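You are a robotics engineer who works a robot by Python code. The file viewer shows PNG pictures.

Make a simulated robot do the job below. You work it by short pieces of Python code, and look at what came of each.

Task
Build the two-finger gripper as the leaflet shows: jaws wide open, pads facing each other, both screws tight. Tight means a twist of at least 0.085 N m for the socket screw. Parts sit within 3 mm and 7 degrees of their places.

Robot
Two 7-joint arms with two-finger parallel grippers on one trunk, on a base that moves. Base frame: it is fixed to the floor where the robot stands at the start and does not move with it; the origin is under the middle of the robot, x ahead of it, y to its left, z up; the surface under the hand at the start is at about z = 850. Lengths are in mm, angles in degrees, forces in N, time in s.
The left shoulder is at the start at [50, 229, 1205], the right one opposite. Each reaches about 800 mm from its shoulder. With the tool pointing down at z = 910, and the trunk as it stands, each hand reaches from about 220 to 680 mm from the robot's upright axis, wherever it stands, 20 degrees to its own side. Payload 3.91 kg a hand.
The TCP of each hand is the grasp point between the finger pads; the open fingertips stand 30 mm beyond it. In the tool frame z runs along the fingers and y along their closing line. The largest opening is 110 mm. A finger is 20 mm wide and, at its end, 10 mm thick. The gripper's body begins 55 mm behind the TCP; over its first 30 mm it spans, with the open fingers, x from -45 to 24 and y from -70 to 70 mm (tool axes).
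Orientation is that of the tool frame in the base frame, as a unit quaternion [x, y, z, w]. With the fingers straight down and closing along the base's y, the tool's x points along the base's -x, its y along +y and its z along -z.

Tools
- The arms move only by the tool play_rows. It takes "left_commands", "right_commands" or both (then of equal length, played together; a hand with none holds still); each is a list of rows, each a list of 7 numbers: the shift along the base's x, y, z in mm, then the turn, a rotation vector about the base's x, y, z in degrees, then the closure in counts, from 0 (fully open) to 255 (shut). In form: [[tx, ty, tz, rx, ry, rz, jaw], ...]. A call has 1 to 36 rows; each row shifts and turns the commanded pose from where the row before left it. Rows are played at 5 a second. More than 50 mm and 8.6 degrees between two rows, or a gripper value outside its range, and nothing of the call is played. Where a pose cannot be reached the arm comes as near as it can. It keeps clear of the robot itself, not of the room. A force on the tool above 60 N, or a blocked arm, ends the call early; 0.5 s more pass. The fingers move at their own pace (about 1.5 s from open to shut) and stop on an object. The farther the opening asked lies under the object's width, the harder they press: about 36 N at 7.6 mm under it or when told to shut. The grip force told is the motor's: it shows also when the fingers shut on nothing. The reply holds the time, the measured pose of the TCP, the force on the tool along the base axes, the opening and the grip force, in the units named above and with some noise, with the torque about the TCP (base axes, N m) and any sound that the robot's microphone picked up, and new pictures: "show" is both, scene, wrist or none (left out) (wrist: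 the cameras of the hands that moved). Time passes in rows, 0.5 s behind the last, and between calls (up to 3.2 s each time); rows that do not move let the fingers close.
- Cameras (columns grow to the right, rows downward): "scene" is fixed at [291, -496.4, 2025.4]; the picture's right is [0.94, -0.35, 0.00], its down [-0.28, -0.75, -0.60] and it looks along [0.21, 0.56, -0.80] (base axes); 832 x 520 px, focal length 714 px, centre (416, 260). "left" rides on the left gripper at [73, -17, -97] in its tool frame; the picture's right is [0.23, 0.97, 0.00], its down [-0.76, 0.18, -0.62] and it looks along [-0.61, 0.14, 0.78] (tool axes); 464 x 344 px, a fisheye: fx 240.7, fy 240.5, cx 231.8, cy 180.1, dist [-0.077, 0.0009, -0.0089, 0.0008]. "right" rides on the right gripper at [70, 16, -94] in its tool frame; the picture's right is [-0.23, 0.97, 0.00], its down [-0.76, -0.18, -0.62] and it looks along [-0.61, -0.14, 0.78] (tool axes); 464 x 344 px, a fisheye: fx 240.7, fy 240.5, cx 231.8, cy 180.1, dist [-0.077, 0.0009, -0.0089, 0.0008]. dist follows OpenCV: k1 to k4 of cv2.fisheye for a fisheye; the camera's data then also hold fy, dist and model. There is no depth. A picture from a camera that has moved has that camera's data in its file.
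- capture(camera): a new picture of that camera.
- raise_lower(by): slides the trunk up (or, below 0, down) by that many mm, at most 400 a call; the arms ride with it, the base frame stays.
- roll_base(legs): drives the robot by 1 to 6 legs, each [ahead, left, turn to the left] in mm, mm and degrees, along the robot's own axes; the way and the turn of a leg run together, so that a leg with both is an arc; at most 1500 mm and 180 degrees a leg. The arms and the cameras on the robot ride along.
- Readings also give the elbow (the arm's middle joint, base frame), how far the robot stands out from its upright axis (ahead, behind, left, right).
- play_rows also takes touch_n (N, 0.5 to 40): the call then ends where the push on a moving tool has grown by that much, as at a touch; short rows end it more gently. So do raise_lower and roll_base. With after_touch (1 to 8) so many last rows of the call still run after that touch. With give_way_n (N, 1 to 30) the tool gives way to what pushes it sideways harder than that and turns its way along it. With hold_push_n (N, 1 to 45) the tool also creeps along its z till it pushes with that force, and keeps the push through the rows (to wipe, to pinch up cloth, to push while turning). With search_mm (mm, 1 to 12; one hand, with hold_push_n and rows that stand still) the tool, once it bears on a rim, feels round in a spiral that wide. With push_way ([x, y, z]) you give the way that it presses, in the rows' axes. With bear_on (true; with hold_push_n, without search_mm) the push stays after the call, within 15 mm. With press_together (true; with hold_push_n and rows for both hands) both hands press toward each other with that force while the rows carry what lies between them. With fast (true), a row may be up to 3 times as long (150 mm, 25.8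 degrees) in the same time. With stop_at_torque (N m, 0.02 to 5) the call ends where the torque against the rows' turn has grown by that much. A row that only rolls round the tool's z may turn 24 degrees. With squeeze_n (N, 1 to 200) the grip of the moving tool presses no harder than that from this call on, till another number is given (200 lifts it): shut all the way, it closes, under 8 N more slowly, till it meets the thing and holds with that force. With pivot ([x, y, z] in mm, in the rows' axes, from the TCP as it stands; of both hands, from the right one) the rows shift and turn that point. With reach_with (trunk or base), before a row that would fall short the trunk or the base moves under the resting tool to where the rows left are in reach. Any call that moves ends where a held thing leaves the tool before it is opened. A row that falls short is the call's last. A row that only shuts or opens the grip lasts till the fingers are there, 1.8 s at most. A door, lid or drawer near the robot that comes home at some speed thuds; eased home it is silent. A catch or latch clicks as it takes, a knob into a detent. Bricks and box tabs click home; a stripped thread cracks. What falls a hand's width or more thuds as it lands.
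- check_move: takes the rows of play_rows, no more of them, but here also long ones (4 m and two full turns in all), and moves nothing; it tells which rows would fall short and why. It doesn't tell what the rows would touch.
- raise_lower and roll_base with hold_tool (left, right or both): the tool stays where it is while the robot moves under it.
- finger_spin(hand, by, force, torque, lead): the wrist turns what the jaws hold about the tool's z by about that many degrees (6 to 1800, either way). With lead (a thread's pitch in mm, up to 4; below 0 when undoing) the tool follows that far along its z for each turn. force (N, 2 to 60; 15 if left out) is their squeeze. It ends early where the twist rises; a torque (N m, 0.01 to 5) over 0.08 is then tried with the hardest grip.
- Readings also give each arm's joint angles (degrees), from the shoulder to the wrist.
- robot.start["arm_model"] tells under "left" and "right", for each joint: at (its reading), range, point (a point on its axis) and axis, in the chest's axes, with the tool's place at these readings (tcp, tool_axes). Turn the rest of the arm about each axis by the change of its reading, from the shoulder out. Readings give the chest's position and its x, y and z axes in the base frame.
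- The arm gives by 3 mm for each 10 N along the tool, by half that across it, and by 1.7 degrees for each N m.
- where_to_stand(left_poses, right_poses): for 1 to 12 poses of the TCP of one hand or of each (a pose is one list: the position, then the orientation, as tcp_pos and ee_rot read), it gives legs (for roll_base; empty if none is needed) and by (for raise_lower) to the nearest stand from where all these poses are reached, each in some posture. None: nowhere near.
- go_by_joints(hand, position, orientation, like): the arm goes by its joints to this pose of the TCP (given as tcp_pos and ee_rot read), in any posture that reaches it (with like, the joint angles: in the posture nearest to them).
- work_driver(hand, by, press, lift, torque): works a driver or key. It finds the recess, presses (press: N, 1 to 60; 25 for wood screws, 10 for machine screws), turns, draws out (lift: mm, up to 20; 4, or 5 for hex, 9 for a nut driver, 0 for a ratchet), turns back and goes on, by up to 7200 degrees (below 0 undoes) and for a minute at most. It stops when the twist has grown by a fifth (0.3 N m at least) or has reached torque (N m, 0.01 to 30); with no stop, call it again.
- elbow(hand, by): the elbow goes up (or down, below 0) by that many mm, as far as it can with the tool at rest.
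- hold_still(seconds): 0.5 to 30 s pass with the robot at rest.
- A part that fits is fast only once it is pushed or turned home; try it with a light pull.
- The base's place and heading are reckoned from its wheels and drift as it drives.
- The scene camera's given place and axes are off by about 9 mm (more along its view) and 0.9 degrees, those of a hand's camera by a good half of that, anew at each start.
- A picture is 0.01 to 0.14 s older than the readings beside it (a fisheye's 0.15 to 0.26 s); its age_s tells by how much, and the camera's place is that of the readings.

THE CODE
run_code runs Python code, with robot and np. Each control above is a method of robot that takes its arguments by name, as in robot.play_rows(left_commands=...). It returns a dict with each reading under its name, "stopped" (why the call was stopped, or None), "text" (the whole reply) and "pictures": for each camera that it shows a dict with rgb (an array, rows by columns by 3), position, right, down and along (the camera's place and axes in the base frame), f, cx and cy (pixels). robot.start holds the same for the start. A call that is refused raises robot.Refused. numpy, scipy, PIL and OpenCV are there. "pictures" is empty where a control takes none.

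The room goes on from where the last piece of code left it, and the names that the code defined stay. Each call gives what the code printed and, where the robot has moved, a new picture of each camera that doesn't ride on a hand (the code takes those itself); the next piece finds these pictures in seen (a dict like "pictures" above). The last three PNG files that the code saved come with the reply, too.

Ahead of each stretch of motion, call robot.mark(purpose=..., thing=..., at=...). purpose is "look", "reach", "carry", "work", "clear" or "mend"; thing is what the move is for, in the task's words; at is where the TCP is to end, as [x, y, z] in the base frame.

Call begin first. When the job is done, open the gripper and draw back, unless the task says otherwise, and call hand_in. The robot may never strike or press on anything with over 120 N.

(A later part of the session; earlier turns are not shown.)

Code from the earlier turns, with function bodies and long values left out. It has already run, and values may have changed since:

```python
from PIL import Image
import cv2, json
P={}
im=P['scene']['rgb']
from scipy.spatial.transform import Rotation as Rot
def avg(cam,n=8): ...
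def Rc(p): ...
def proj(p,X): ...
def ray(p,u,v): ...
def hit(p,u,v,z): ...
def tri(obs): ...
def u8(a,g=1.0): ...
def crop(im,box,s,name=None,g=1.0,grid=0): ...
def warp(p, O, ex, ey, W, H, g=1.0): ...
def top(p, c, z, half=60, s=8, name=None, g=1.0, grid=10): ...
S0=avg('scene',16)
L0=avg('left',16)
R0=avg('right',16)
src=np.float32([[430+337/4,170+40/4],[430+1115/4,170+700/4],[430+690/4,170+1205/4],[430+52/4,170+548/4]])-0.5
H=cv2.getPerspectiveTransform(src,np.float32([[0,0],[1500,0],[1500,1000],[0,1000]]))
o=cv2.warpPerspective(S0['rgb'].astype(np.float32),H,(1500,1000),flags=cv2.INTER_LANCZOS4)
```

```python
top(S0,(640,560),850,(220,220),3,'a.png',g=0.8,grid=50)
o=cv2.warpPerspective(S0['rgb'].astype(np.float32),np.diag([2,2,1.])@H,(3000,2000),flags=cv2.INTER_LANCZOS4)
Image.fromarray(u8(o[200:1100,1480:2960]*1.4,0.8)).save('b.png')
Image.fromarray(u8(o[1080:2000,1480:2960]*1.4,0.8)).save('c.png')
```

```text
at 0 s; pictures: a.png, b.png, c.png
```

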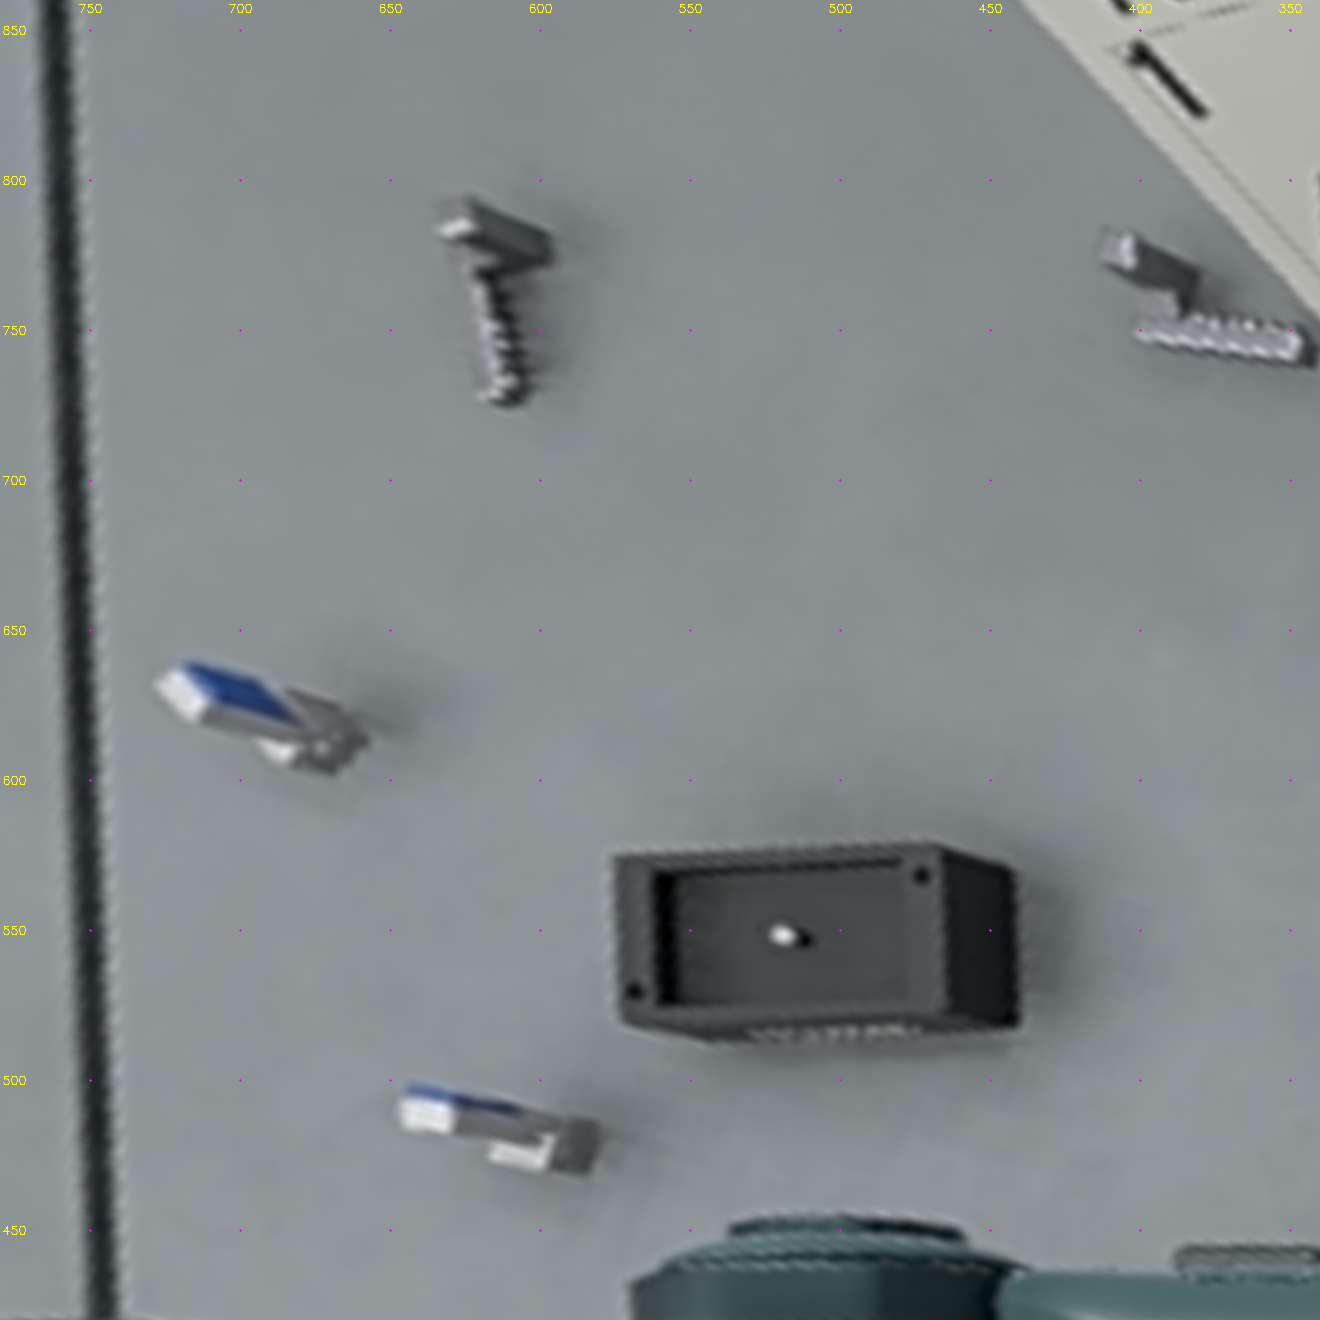

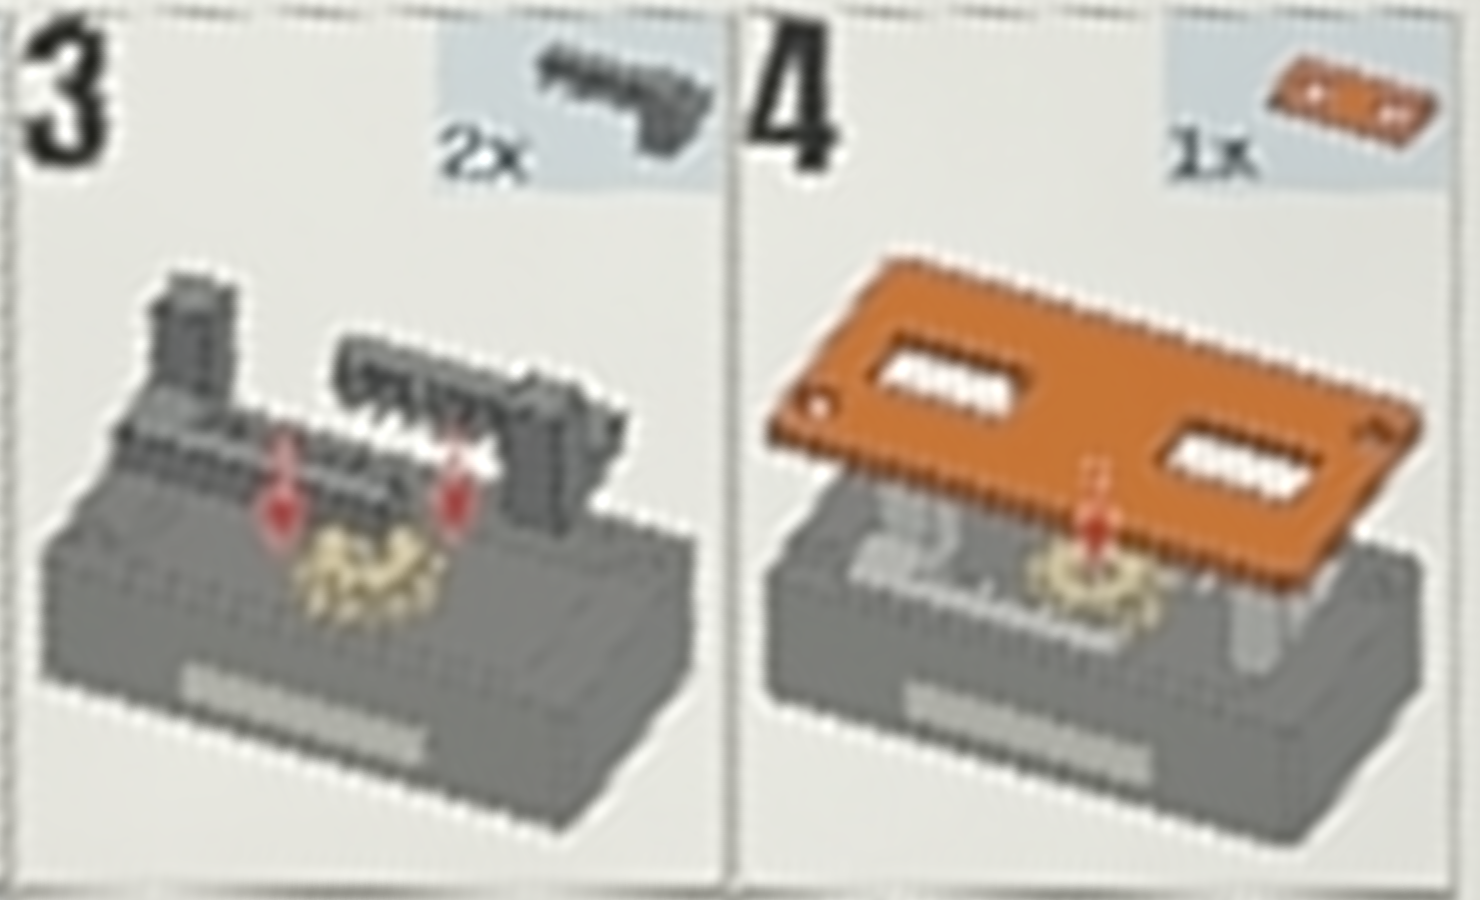

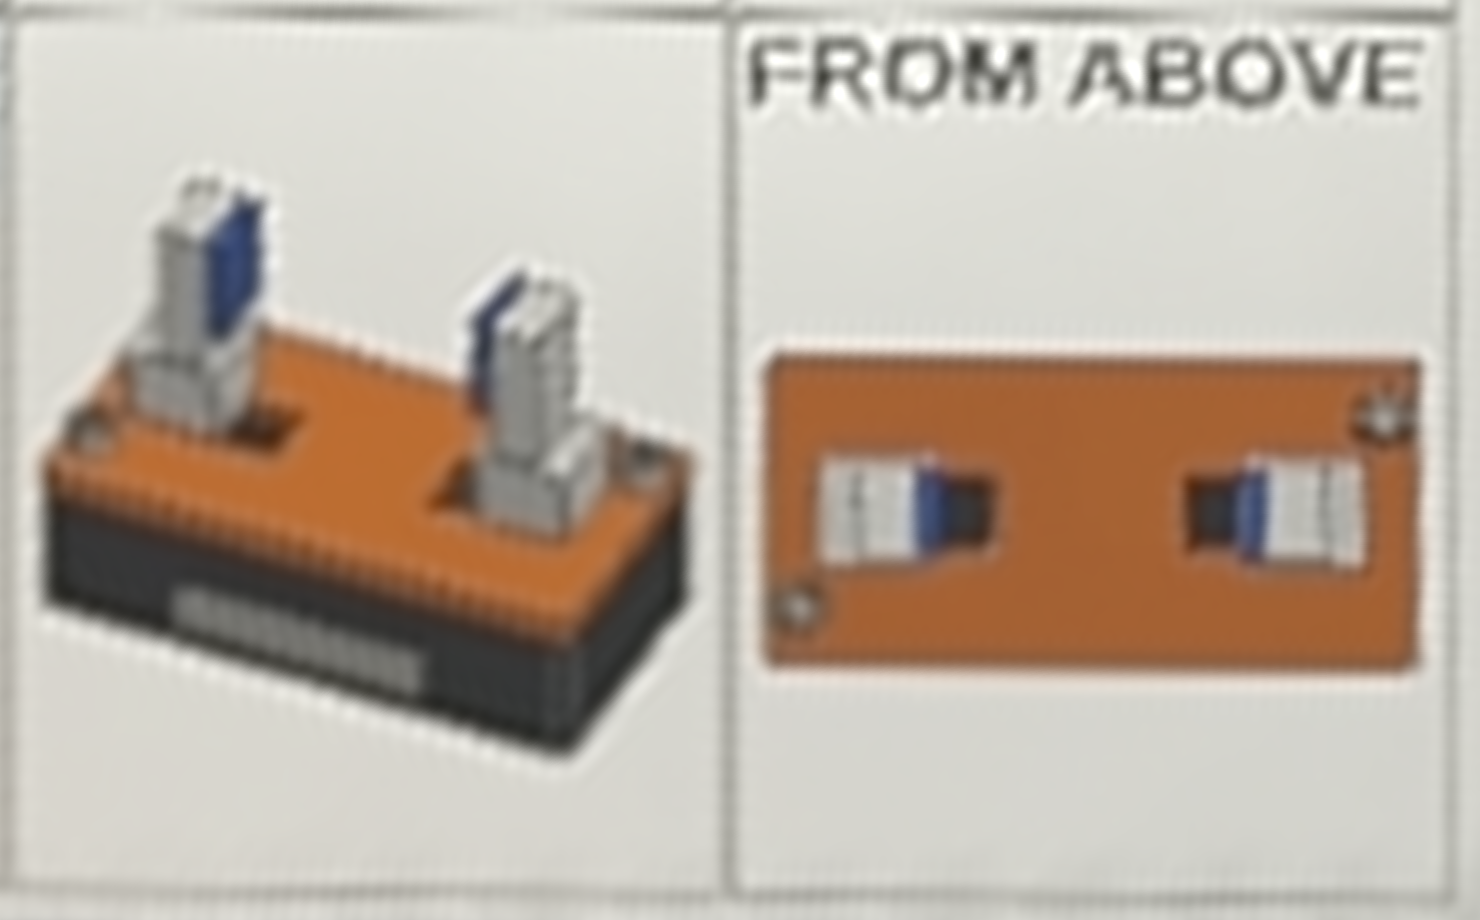

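```python
from scipy.optimize import least_squares
BL=hit(S0,443,307,850);BR=hit(S0,602,471,850);print(BL,BR,hit(S0,675,407,850))
e=(BR-BL)/np.linalg.norm(BR-BL)
for (u,v),B in [((514,180),BL),((709,345),BR)]:
    d=ray(S0,u,v);t=((B-S0['position'])@e)/(d@e);print('top',S0['position']+t*d)
for uv in [(737/2.5,149/2.5),(777/2.5,158/2.5),(256/2.5,101/2.5),(224/2.5,100/2.5)]: print('foot',hit(L0,*uv,0))
for uv in [(857/2.5,76/2.5),(887/2.5,72/2.5),(397/2.5,170/2.5),(360/2.5,180/2.5),(400/2.5,45/2.5)]: print('footR',hit(R0,*uv,0))
for z in [800,900,1000,1100,1200]: print(z,hit(S0,203,415,z),hit(S0,165,350,z))
R_DOWN=Rot.from_quat([0,1,0,0])
def ori(yaw): return Rot.from_euler('z',yaw,degrees=True)*R_DOWN
def pose(p,yaw): return list(map(float,p))+list(ori(yaw).as_quat())
Lp=[pose((770,382,890),-3),pose((775,603,890),98),pose((543,495,910),2),pose((615,672,910),30),pose((480,588,910),90),pose((462,160,882),0),pose((543,495,990),2)]
Rp=[pose((572,-17,900),90),pose((440,0,900),0),pose((440,-150,900),90),pose((543,495,905),90)]
print(robot.where_to_stand(left_poses=Lp,right_poses=Rp))
print(robot.where_to_stand(left_poses=Lp))
crop(S0,(0,180,340,520),3.5,'a.png',g=0.6,grid=20)
```

```text
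[604.21 194.86 850.  ] [ 733.78 -202.27  850.  ] [ 912.75 -144.87  850.  ]
top [ 746.82  241.39 1111.58]
top [ 874.08 -156.49 1113.02]
foot [364.17 713.39   0.  ]
foot [352.81 803.92   0.  ]
foot [ 409.5  -352.18   -0.  ]
foot [ 400.23 -450.68    0.  ]
footR [367.09 685.97   0.  ]
footR [352.31 772.4    0.  ]
footR [ 408.78 -366.31    0.  ]
footR [ 400.28 -457.82    0.  ]
footR [ 118.11 -275.68    0.  ]
800 [116.57 158.9  800.  ] [ 71.77 320.78 800.  ]
900 [130.8  105.43 900.  ] [ 89.66 254.1  900.  ]
1000 [ 145.04   51.95 1000.  ] [ 107.55  187.41 1000.  ]
1100 [ 159.27   -1.53 1100.  ] [ 125.44  120.72 1100.  ]
1200 [ 173.5  -55.  1200. ] [ 143.33   54.04 1200.  ]
{'stopped': None, 'text': 'legs: None\nby: None', 'legs': None, 'by': None, 'pictures': {}}
{'stopped': None, 'text': 'legs: [[150.0, 150.0, 0.0], [0.0, 0.0, -30.0]]\nby: -100.0', 'legs': [[150.0, 150.0, 0.0], [0.0, 0.0, -30.0]], 'by': -100.0, 'pictures': {}}
at 0 s; pictures: scene, a.png
```

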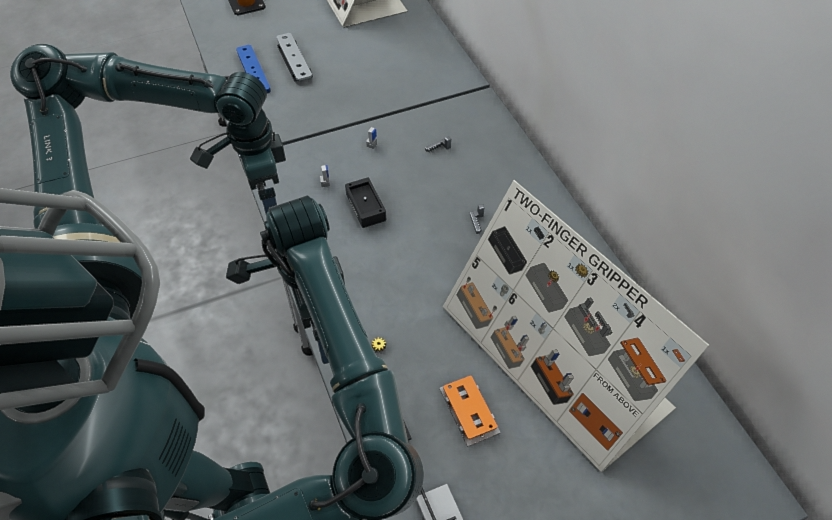

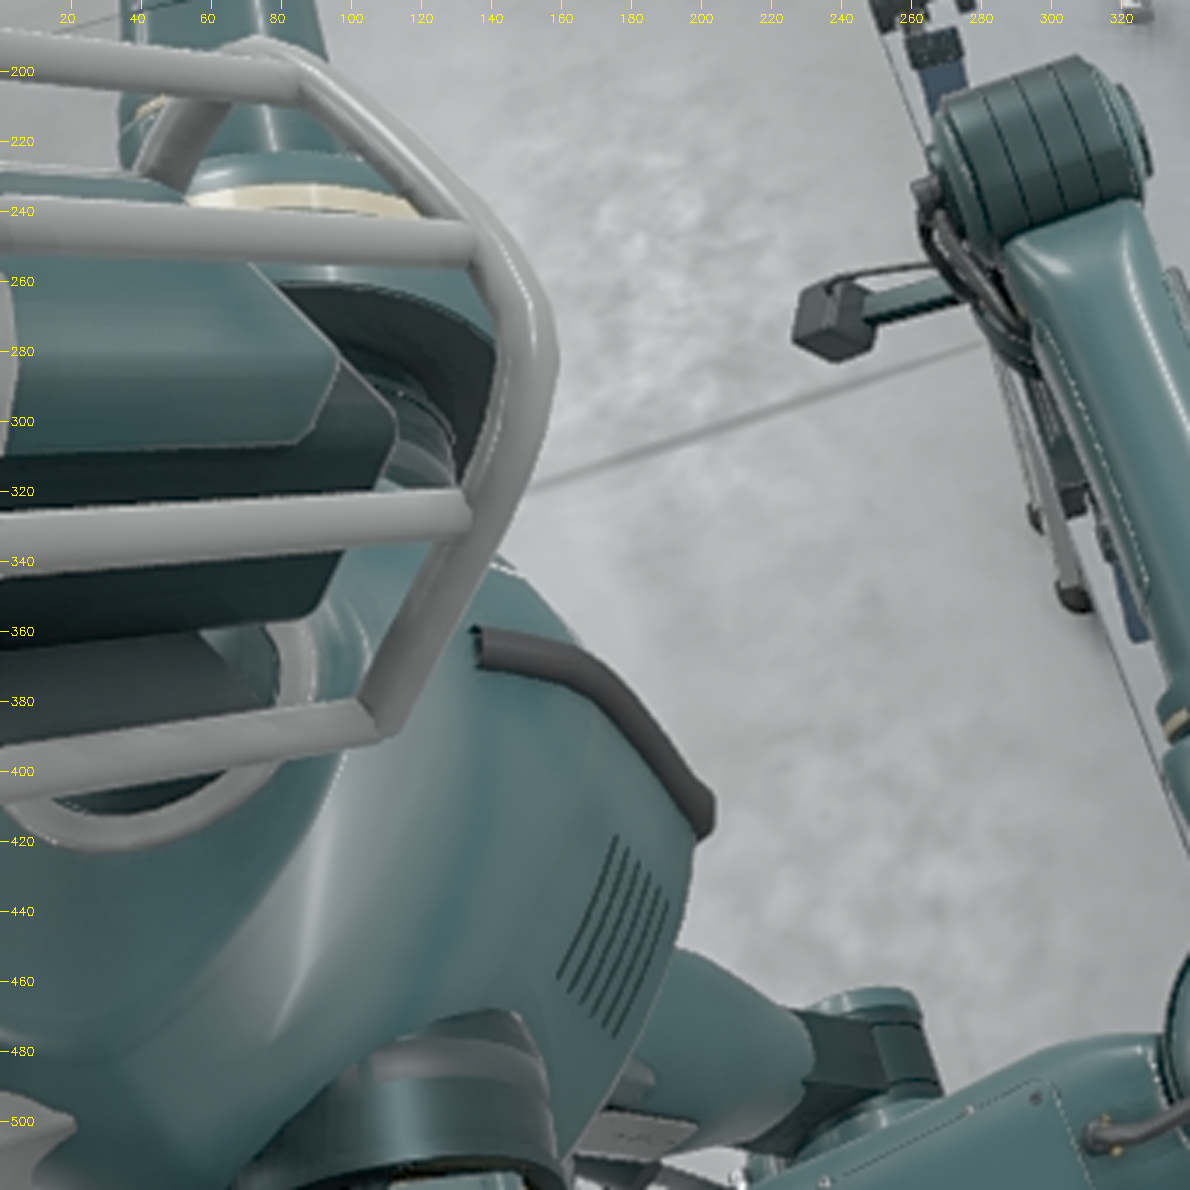

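```python
AM=robot.start['arm_model']
def fk(h,q,full=False):
    m=AM[h];R=np.eye(3);t=np.zeros(3);pts=[];axs=[]
    for i in range(7):
        a=np.array(m['axis'][i]);a=a/np.linalg.norm(a);p=np.array(m['point'][i])
        pts.append(R@p+t);axs.append(R@a)
        Ri=cv2.Rodrigues(a*np.radians(q[i]-m['at'][i]))[0]
        t=R@(p-Ri@p)+t;R=R@Ri
    T=R@np.array(m['tcp'])+t;RR=R@np.array(m['tool_axes']).T
    return (T,RR,np.array(pts),np.array(axs)) if full else (T,RR)
def ik(h,p,R,q0,it=80):
    rg=np.array(AM[h]['range']);q=np.array(q0,float)
    for _ in range(it):
        T,RR,pts,axs=fk(h,q,True)
        e=np.r_[p-T,200*cv2.Rodrigues(R@RR.T)[0].ravel()]
        if np.linalg.norm(e)<0.3:break
        J=np.r_[np.cross(axs,T-pts).T,200*axs.T]
        w=np.ones(7)
        for k in range(2):
            Jw=J*w
            dq=w*np.degrees(Jw.T@np.linalg.solve(Jw@Jw.T+100*np.eye(6),e))
            bad=((q<=rg[:,0]+2.01)&(dq<0))|((q>=rg[:,1]-2.01)&(dq>0))
            if not bad.any():break
            w[bad]=0
        dq*=min(1,15/max(abs(dq).max(),1e-9))
        q=np.clip(q+dq,rg[:,0]+2,rg[:,1]-2)
    return q,np.linalg.norm(e)
for h in AM:
    pts=np.array(AM[h]['point']);print(np.linalg.norm(pts[3]-pts[1]),np.linalg.norm(pts[5]-pts[3]))
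def reach(h,p,R,stand,q0=None):
    x,y,hd,z=stand;Rb=Rot.from_euler('z',hd,degrees=True).as_matrix()
    return ik(h,Rb.T@(np.array(p,float)-[x,y,z]),Rb.T@R,AM[h]['at'] if q0 is None else q0)
for st in [(150,330,0,1205),(150,330,0,1150),(150,300,0,1130),(170,300,0,1150),(150,150,-30,1105)]:
    print(st)
    for h,Ps in [('left',Lp),('right',Rp)]:
        for p in Ps:
            q,e=reach(h,p[:3],Rot.from_quat(p[3:]).as_matrix(),st);print('  ',h,p[:3],round(e,1),q.round(0))
```

```text
310.6467769026423 300.64026676411794
310.64973845152355 300.70252742536104
(150, 330, 0, 1205)
   left [770.0, 382.0, 890.0] 186.0 [-64. 145.  42.  98. 114. -32.  41.]
   left [775.0, 603.0, 890.0] 98.4 [-64. 145.  29.  84. 122. -37. 124.]
   left [543.0, 495.0, 910.0] 20.5 [-64. 145.  38. 118.  94. -46.  74.]
   left [615.0, 672.0, 910.0] 0.0 [-62. 136.  26.  95. 112. -48.  60.]
   left [480.0, 588.0, 910.0] 0.0 [-52. 139.  18. 129.  87. -39. 161.]
   left [462.0, 160.0, 882.0] 259.7 [-64. 145.  53. 136.  81. -29. 102.]
   left [543.0, 495.0, 990.0] 0.1 [-57. 145.  45. 118. 105. -58.  70.]
   right [572.0, -17.0, 900.0] 108.4 [ 108.   52. -145.  121. -129.   57. -170.]
   right [440.0, 0.0, 900.0] 0.0 [  66.   85.  -92.  132. -109.   73. -130.]
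   right [440.0, -150.0, 900.0] 161.6 [  94.   79. -145.  130. -154.   70. -170.]
   right [543.0, 495.0, 905.0] 72.9 [  86.  -10. -105.   74.  -99.   75. -170.]
(150, 330, 0, 1150)
   left [770.0, 382.0, 890.0] 163.4 [-64. 145.  48.  95. 114. -38.  41.]
   left [775.0, 603.0, 890.0] 73.5 [-64. 145.  35.  79. 122. -47. 123.]
   left [543.0, 495.0, 910.0] 0.2 [-62. 145.  46. 117. 101. -57.  72.]
   left [615.0, 672.0, 910.0] 0.0 [-53. 134.  25.  97. 116. -54.  59.]
   left [480.0, 588.0, 910.0] 0.0 [-40. 140.  15. 132. 100. -41. 152.]
   left [462.0, 160.0, 882.0] 238.5 [-64. 145.  69. 130.  83. -41.  99.]
   left [543.0, 495.0, 990.0] 0.0 [-48. 145.  45. 118. 115. -62.  65.]
   right [572.0, -17.0, 900.0] 120.0 [ 117.   52. -145.  126. -121.   63. -170.]
   right [440.0, 0.0, 900.0] 0.0 [  71.   88.  -85.  136. -101.   81. -132.]
   right [440.0, -150.0, 900.0] 178.7 [ 109.   74. -145.  138. -134.   87. -170.]
   right [543.0, 495.0, 905.0] 74.1 [  89.   -8.  -98.   76.  -96.   81. -170.]
(150, 300, 0, 1130)
   left [770.0, 382.0, 890.0] 139.4 [-64. 145.  49.  95. 109. -43.  46.]
   left [775.0, 603.0, 890.0] 59.5 [-64. 145.  35.  74. 125. -51. 118.]
   left [543.0, 495.0, 910.0] 0.0 [-51. 145.  36. 119. 108. -52.  64.]
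   left [615.0, 672.0, 910.0] 0.0 [-49. 131.  24.  95. 117. -58.  53.]
   left [480.0, 588.0, 910.0] 0.0 [-32. 132.  12. 131. 103. -48. 143.]
   left [462.0, 160.0, 882.0] 206.0 [-64. 145.  75. 130.  88. -49.  97.]
   left [543.0, 495.0, 990.0] 0.3 [-38. 145.  36. 118. 122. -59.  56.]
   right [572.0, -17.0, 900.0] 111.2 [ 122.   48. -145.  128. -115.   62. -170.]
   right [440.0, 0.0, 900.0] 0.2 [  73.   83.  -82.  139.  -98.   86. -125.]
   right [440.0, -150.0, 900.0] 165.6 [ 116.   71. -145.  142. -126.   89. -170.]
   right [543.0, 495.0, 905.0] 72.0 [  90.  -13.  -97.   71.  -94.   82. -170.]
(170, 300, 0, 1150)
   left [770.0, 382.0, 890.0] 135.7 [-64. 145.  47.  97. 108. -41.  48.]
   left [775.0, 603.0, 890.0] 53.4 [-64. 145.  32.  77. 125. -49. 119.]
   left [543.0, 495.0, 910.0] 0.0 [-53. 145.  34. 122. 103. -49.  69.]
   left [615.0, 672.0, 910.0] 0.0 [-49. 129.  22. 100. 112. -55.  56.]
   left [480.0, 588.0, 910.0] 0.0 [-35. 129.  11. 135.  94. -48. 149.]
   left [462.0, 160.0, 882.0] 212.8 [-64. 145.  59. 139.  82. -36. 106.]
   left [543.0, 495.0, 990.0] 0.0 [-38. 145.  34. 123. 118. -55.  60.]
   right [572.0, -17.0, 900.0] 103.2 [ 119.   50. -145.  130. -117.   63. -170.]
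   right [440.0, 0.0, 900.0] 0.0 [  70.   86.  -86.  142. -103.   82. -123.]
   right [440.0, -150.0, 900.0] 160.9 [ 110.   71. -145.  142. -130.   88. -170.]
   right [543.0, 495.0, 905.0] 60.6 [  87.  -15.  -98.   72.  -96.   82. -170.]
(150, 150, -30, 1105)
   left [770.0, 382.0, 890.0] 0.2 [-39. 111.  17.  88. 109. -68.  32.]
   left [775.0, 603.0, 890.0] 0.2 [ 19.  92. -28.  61.  96. -83.  98.]
   left [543.0, 495.0, 910.0] 0.2 [ 45. 134. -72. 131. 104. -59.  29.]
   left [615.0, 672.0, 910.0] 0.2 [ 47. 124. -79.  89. 115. -66.  21.]
   left [480.0, 588.0, 910.0] 10.1 [ 77. 145. -90. 124.  95. -80.  98.]
   left [462.0, 160.0, 882.0] 7.0 [-52. 143.  42. 142.  94. -53. 121.]
   left [543.0, 495.0, 990.0] 0.0 [ 54. 138. -61. 129. 113. -77.  26.]
   right [572.0, -17.0, 900.0] 152.4 [ 139.  -10. -138.  105.  -80.   13. -170.]
   right [440.0, 0.0, 900.0] 0.0 [  84.   14.  -88.  113.  -95.   93. -111.]
   right [440.0, -150.0, 900.0] 89.5 [ 134.   10. -145.  132. -110.   35. -170.]
   right [543.0, 495.0, 905.0] 269.5 [  76.  -21.  -89.   82. -114.   63. -170.]
at 0 s; pictures: none, as the robot has not moved
```

```python
rng=np.random.default_rng(0)
def margin(h,q):
    rg=np.array(AM[h]['range']);return np.min(np.minimum(q-rg[:,0],rg[:,1]-q))
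def multi(h,p,R,st,n=25):
    rg=np.array(AM[h]['range']);out=[]
    for i in range(n):
        q0=np.array([rng.uniform(20,110),rng.uniform(10,80),rng.uniform(-120,0),rng.uniform(40,120),rng.uniform(-120,120),rng.uniform(-90,90),rng.uniform(-120,120)])
        q,e=reach(h,p,R,st,q0)
        if e<1: out.append((margin(h,q),q))
    out.sort(key=lambda a:-a[0]);return out
for st in [(150,330,0,1150),(150,280,-10,1130)]:
    print(st)
    for h,Ps in [('left',Lp),('right',Rp)]:
        for p in Ps:
            o=multi(h,p[:3],Rot.from_quat(p[3:]).as_matrix(),st,12);print('  ',h,p[:3],len(o),[(round(m),q.round(0)) for m,q in o[:2]])
```

```text
(150, 330, 0, 1150)
   left [770.0, 382.0, 890.0] 8 [(20, array([  85.,   -3.,  -98.,   29.,  -85.,   82., -151.])), (20, array([  81.,   -3.,  -82.,   29., -101.,   86., -151.]))]
   left [775.0, 603.0, 890.0] 11 [(35, array([  87.,   26., -100.,   44.,  -84.,   80.,  -64.])), (30, array([ 81.,  26., -85.,  44.,  84., -85., 116.]))]
   left [543.0, 495.0, 910.0] 10 [(27, array([ 86.,  47., -95., 117.,  84., -84.,  73.])), (27, array([ 87.,  46., -97., 117.,  84., -83.,  73.]))]
   left [615.0, 672.0, 910.0] 8 [(33, array([ 88.,  63., -97.,  97.,  88., -82.,  65.])), (29, array([ 81.,  63., -87.,  97.,  85., -86.,  65.]))]
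   left [480.0, 588.0, 910.0] 9 [(12, array([  96.,   69., -108.,  132.,  -97.,   79.,  -27.])), (12, array([ 87.,  70., -98., 132., -98.,  83., -27.]))]
   left [462.0, 160.0, 882.0] 10 [(8, array([  70.,  -15.,  -87.,   83., -110.,   95.,  -83.])), (7, array([  64.,  -16.,  -82.,   83.,   63., -101.,   94.]))]
   left [543.0, 495.0, 990.0] 9 [(26, array([ 118.,   43., -117.,  118.,  -75.,   75., -110.])), (26, array([ 114.,   44., -112.,  118.,  -77.,   78., -109.]))]
   right [572.0, -17.0, 900.0] 10 [(34, array([ 86.,  70., -96., 107., -94.,  81., 128.])), (33, array([ 100.,   68., -114.,  107.,  -90.,   75.,  128.]))]
   right [440.0, 0.0, 900.0] 9 [(8, array([ 55.,  88., -69., 136.,  79., -81.,  48.])), (8, array([ 106.,   88., -120.,  136.,   80.,  -79.,   49.]))]
   right [440.0, -150.0, 900.0] 11 [(27, array([ 61., 103., -78., 117.,  88., -73., -75.])), (27, array([  3., 117., -37., 117., 103., -50., -78.]))]
   right [543.0, 495.0, 905.0] 8 [(5, array([  63.,  -18.,  -68.,   69.,   53., -106.,  -13.])), (4, array([  61.,  -19.,  -66.,   69., -129.,  107.,  166.]))]
(150, 280, -10, 1130)
   left [770.0, 382.0, 890.0] 10 [(32, array([  93.,   27., -106.,   61.,  -81.,   78., -140.])), (24, array([  79.,   27.,  -79.,   61., -101.,   91., -140.]))]
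   left [775.0, 603.0, 890.0] 9 [(36, array([  93.,   50., -106.,   60.,  -81.,   79.,  -63.])), (26, array([ 77.,  50., -76.,  60., -99.,  89., -63.]))]
   left [543.0, 495.0, 910.0] 8 [(16, array([  61.,   70.,  -63.,  128.,  -99.,   95., -113.])), (16, array([ 114.,   69., -124.,  128.,   90.,  -76.,   68.]))]
   left [615.0, 672.0, 910.0] 10 [(32, array([ 105.,   84., -112.,  102.,   90.,  -83.,   57.])), (32, array([ 105.,   84., -111.,  102.,  -90.,   83., -123.]))]
   left [480.0, 588.0, 910.0] 7 [(7, array([ 107.,   98., -113.,  137.,  -96.,   87.,  -40.])), (7, array([ 79.,  97., -87., 137., -95.,  84., -40.]))]
   left [462.0, 160.0, 882.0] 7 [(28, array([ 84.,   5., -95., 104.,  83., -86., 110.])), (24, array([ 101.,    1., -110.,  104.,   96.,  -68.,  110.]))]
   left [543.0, 495.0, 990.0] 6 [(17, array([  98.,   71.,  -88.,  127.,  -82.,   96., -112.])), (17, array([ 106.,   71.,  -97.,  127.,  -81.,   93., -112.]))]
   right [572.0, -17.0, 900.0] 10 [(38, array([  98.,   47., -108.,  101.,   93.,  -77.,  -47.])), (33, array([ 102.,   45., -114.,  101.,  -84.,   74.,  133.]))]
   right [440.0, 0.0, 900.0] 5 [(12, array([  54.,   59.,  -59.,  132., -103.,  101., -124.])), (12, array([  58.,   61.,  -63.,  132., -102.,   99., -124.]))]
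   right [440.0, -150.0, 900.0] 11 [(25, array([ 67.,  82., -74., 119.,  85., -86., -64.])), (25, array([ 70.,  83., -76., 119.,  85., -86., -64.]))]
   right [543.0, 495.0, 905.0] 0 []
at 0 s; pictures: none, as the robot has not moved
```

```python
st0=robot.start
def toolframe(p,pos,quat):
    R=Rot.from_quat(quat).as_matrix();q=dict(p)
    q['position']=R.T@(p['position']-np.array(pos))
    for k in ['right','down','along']: q[k]=R.T@p[k]
    return q
Lt=toolframe(L0,st0['left_tcp_pos'],st0['left_ee_rot']);Rt=toolframe(R0,st0['right_tcp_pos'],st0['right_ee_rot'])
for t in (Lt,Rt): print(t['position'],np.round(Rc(t),4).tolist())
def fing(t,y,s=8):
    o=warp(t,[-30,y,-45],[1/s,0,0],[0,0,1/s],60*s,90*s,0.6).copy()
    for x in range(-30,31,10):
        for z in range(-40,45,10): cv2.circle(o,(int((x+30)*s),int((z+45)*s)),2,(255,255,0) if x==0 or z==0 else (255,0,255),-1)
    return o
Image.fromarray(np.hstack([fing(Lt,-55),fing(Lt,55),fing(Rt,-55),fing(Rt,55)])).save('a.png')
Image.fromarray(np.hstack([crop(L0,(70,100,170,220),7,g=0.6,grid=10),crop(L0,(295,135,395,255),7,g=0.6,grid=10)])).save('b.png')
for st in [(110,270,-20,1205),(100,400,15,1205)]:
    print(st)
    for h,Ps in [('left',Lp),('right',[pose((572,-17,900),-90),pose((440,0,900),0),pose((440,-150,900),-90),pose((543,495,905),-90),pose((525,542,915),0)])]:
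        for p in Ps:
            q,e=reach(h,p[:3],Rot.from_quat(p[3:]).as_matrix(),st,[85,45,-95,100,84,-84,70] if h=='left' else [85,40,-90,100,-90,85,-90]);print('  ',h,p[:3],round(e),q.round(0))
```

```text
[ 73.7  -17.1  -99.08] [[0.226, 0.9741, 0.0006], [-0.7635, 0.1775, -0.6209], [-0.605, 0.1399, 0.7839]]
[ 70.63  16.45 -93.17] [[-0.2239, 0.9746, 0.0039], [-0.7636, -0.173, -0.622], [-0.6056, -0.1423, 0.783]]
(110, 270, -20, 1205)
   left [770.0, 382.0, 890.0] 0 [ 79.  38. -94.  57.  89. -76.  36.]
   left [775.0, 603.0, 890.0] 0 [ 76.  58. -93.  50.  94. -74. 110.]
   left [543.0, 495.0, 910.0] 0 [  79.   83. -100.  123.   77.  -73.   64.]
   left [615.0, 672.0, 910.0] 0 [ 79.  93. -99.  94.  89. -70.  52.]
   left [480.0, 588.0, 910.0] 0 [  75.  106. -102.  130.   76.  -68.  137.]
   left [462.0, 160.0, 882.0] 0 [ 76.  19. -99. 105.  73. -80. 108.]
   left [543.0, 495.0, 990.0] 0 [ 89.  87. -94. 127.  87. -86.  62.]
   right [572.0, -17.0, 900.0] 0 [ 79.  23. -94.  75. -98.  79. -58.]
   right [440.0, 0.0, 900.0] 0 [  79.   40.  -98.  110. -104.   79. -128.]
   right [440.0, -150.0, 900.0] 0 [  78.   56.  -95.  100. -100.   77.  -65.]
   right [543.0, 495.0, 905.0] 138 [  64.  -21.  -89.   63. -115.   77.  -15.]
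   right [525.0, 542.0, 915.0] 206 [  70.  -21.  -92.   62. -112.   76.  -92.]
(100, 400, 15, 1205)
   left [770.0, 382.0, 890.0] 101 [ 78. -21. -98.  23.  87. -61.  30.]
   left [775.0, 603.0, 890.0] 75 [ 78.  -8. -93.  19.  88. -73. 111.]
   left [543.0, 495.0, 910.0] 0 [ 80.   9. -97.  82.  81. -81.  62.]
   left [615.0, 672.0, 910.0] 0 [ 81.  21. -94.  64.  85. -80.  59.]
   left [480.0, 588.0, 910.0] 0 [ 78.  30. -95. 104.  77. -82. 150.]
   left [462.0, 160.0, 882.0] 141 [ 53. -21. -81.  66.  49. -90.  84.]
   left [543.0, 495.0, 990.0] 0 [ 88.  10. -92.  85.  88. -88.  63.]
   right [572.0, -17.0, 900.0] 0 [ 75.  90. -96.  97. -93.  69. -68.]
   right [440.0, 0.0, 900.0] 0 [  74.  111. -103.  124. -101.   64. -150.]
   right [440.0, -150.0, 900.0] 0 [  77.  115. -105.   98.  -88.   63.  -93.]
   right [543.0, 495.0, 905.0] 0 [  78.   17.  -94.   88. -102.   82.   -2.]
   right [525.0, 542.0, 915.0] 0 [ 80.   9. -96.  83. -99.  82. -89.]
at 0 s; pictures: a.png, b.png
```

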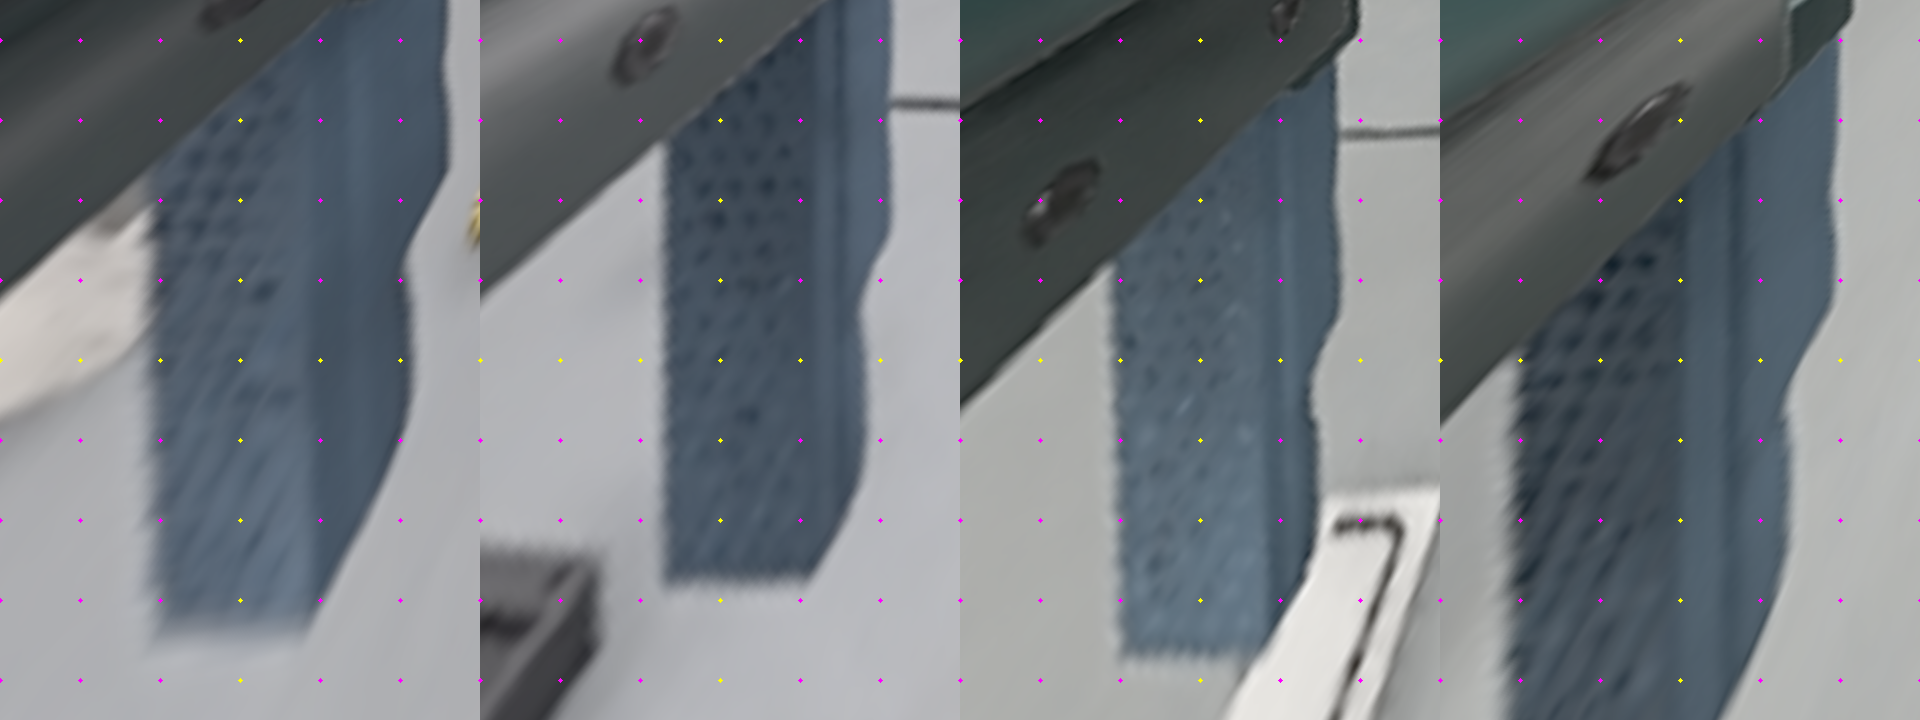

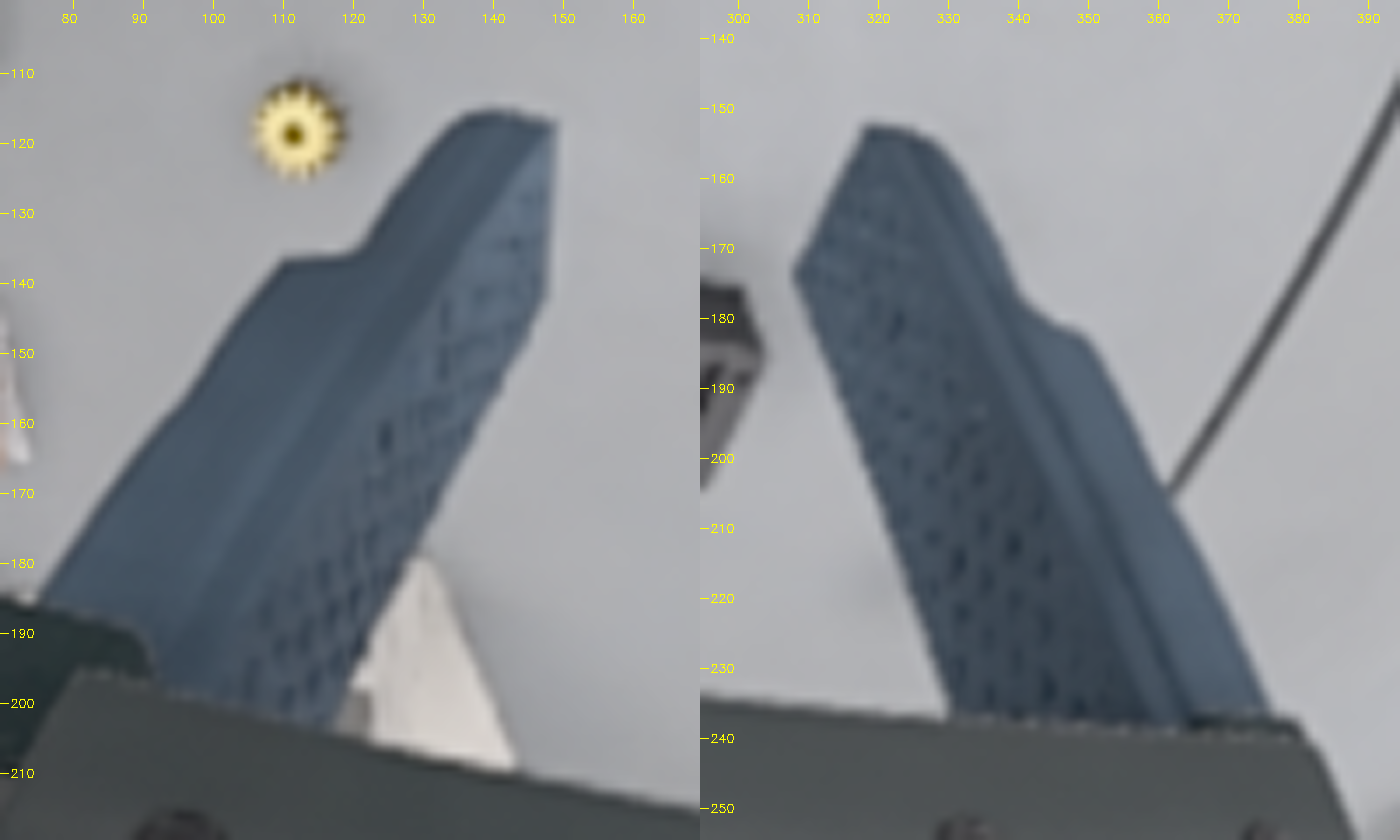

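```python
for i in range(4):
    r=robot.capture(camera='left');p=r['pictures']['left'];print(p['position'],np.round(p['right'],4).tolist(),np.round(p['along'],4).tolist(),r['text'][:300],r['taken'])
print(robot.start['pictures'].keys())
print(L0['position'],R0['position'])
print(robot.check_move(left_commands=[[100,-100,-100,0,0,0,0]]))
print([a for a in dir(robot) if not a.startswith('_')])
```

```text
[ 262.1  352.9 1232.1] [-0.226, 0.9741, 0.0009] [0.6065, 0.1414, -0.7823] taken 
[ 262.1  352.9 1232.1] [-0.226, 0.9741, 0.0009] [0.6065, 0.1414, -0.7823] taken 
[ 262.1  352.9 1232.1] [-0.226, 0.9741, 0.0009] [0.6065, 0.1414, -0.7823] taken 
[ 262.1  352.9 1232.1] [-0.226, 0.9741, 0.0009] [0.6065, 0.1414, -0.7823] taken 
dict_keys(['scene', 'right', 'left'])
[ 262.1  352.9 1232.1] [ 276.6   77.3 1276.1]
{'stopped': None, 'text': 'every row is in reach', 'every row is in reach': '', 'pictures': {}}
['Refused', 'start']
at 0 s; pictures: scene
```

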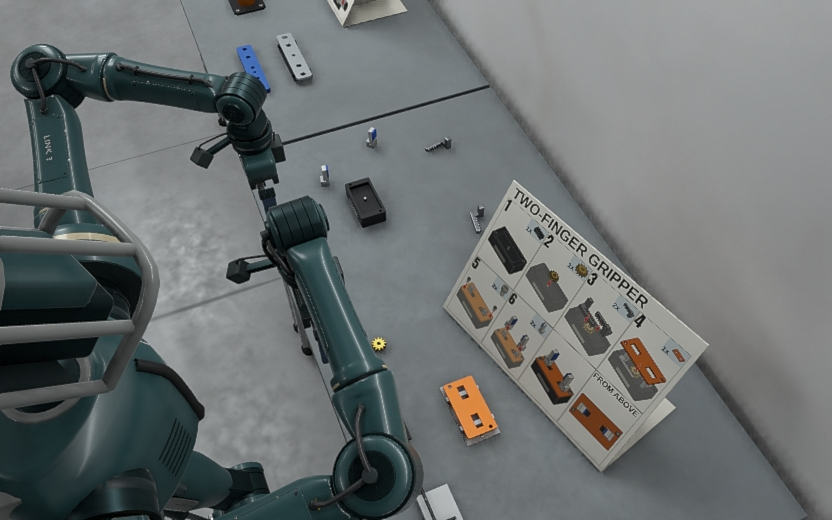

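```python
LAST={}
def upd(r,pr=True,hs=('left','right')):
    LAST.update({k:v for k,v in r.items() if k!='pictures'})
    if pr:
        print('t',r.get('time_s'),'stopped:',r.get('stopped'))
        for h in hs:
            if h+'_tcp_pos' in r:
                Rm=Rot.from_quat(r[h+'_ee_rot']);ez=(Rm*R_DOWN.inv()).as_euler('xyz',degrees=True)
                print(' ',h,r[h+'_tcp_pos'],'rpy',ez.round(1),'F',r[h+'_force'],'M',r[h+'_moment'],'w',r[h+'_gripper_width'],r[h+'_gripper_force'],'q',np.round(r[h+'_joint angles']))
        known=('time_s','left_','right_','trunk travel','robot x','stands out','chest ')
        for l in r['text'].split('\n'):
            if not l.startswith(known): print('  >',l)
    return r
robot.mark(purpose='reach',thing='gear',at=[552,503,1133])
r=upd(robot.roll_base(legs=[[62,286,-20]]))
print(r['robot x, y, heading'],r['chest position'],r['stands out'])
S1=avg('scene',8);L1=avg('left',12);R1=avg('right',12)
L1['st']=dict(LAST);R1['st']=dict(LAST)
print(toolframe(L1,r['left_tcp_pos'],r['left_ee_rot'])['position'],toolframe(R1,r['right_tcp_pos'],r['right_ee_rot'])['position'])
crop(L1,(0,0,464,344),3,'a.png',g=0.8,grid=20);crop(R1,(0,0,464,344),3,'b.png',g=0.8,grid=20)
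```

```text
t 3.2 stopped: None
  left [556.3, 513.0, 1134.9] rpy [  0.   -0.1 -19.8] F [0.8, -0.1, 0.5] M [0.01, 0.0, -0.01] w 110.0 0.0 q [ -1. 112.  13. 120. 114. -88.  32.]
  right [460.6, 215.1, 1184.5] rpy [  0.    0.  -19.8] F [0.5, -0.2, -0.2] M [-0.01, 0.02, -0.03] w 110.0 0.0 q [104.   3. -74.  93. -74. 106. -86.]
[115.8, 273.8, -20.2] [114.0, 276.6, 1203.9] [411.0, 295.0, 587.0, 295.0]
[ 72.87 -18.74 -96.45] [ 70.13  17.36 -91.9 ]
at 3 s; pictures: scene, a.png, b.png
```

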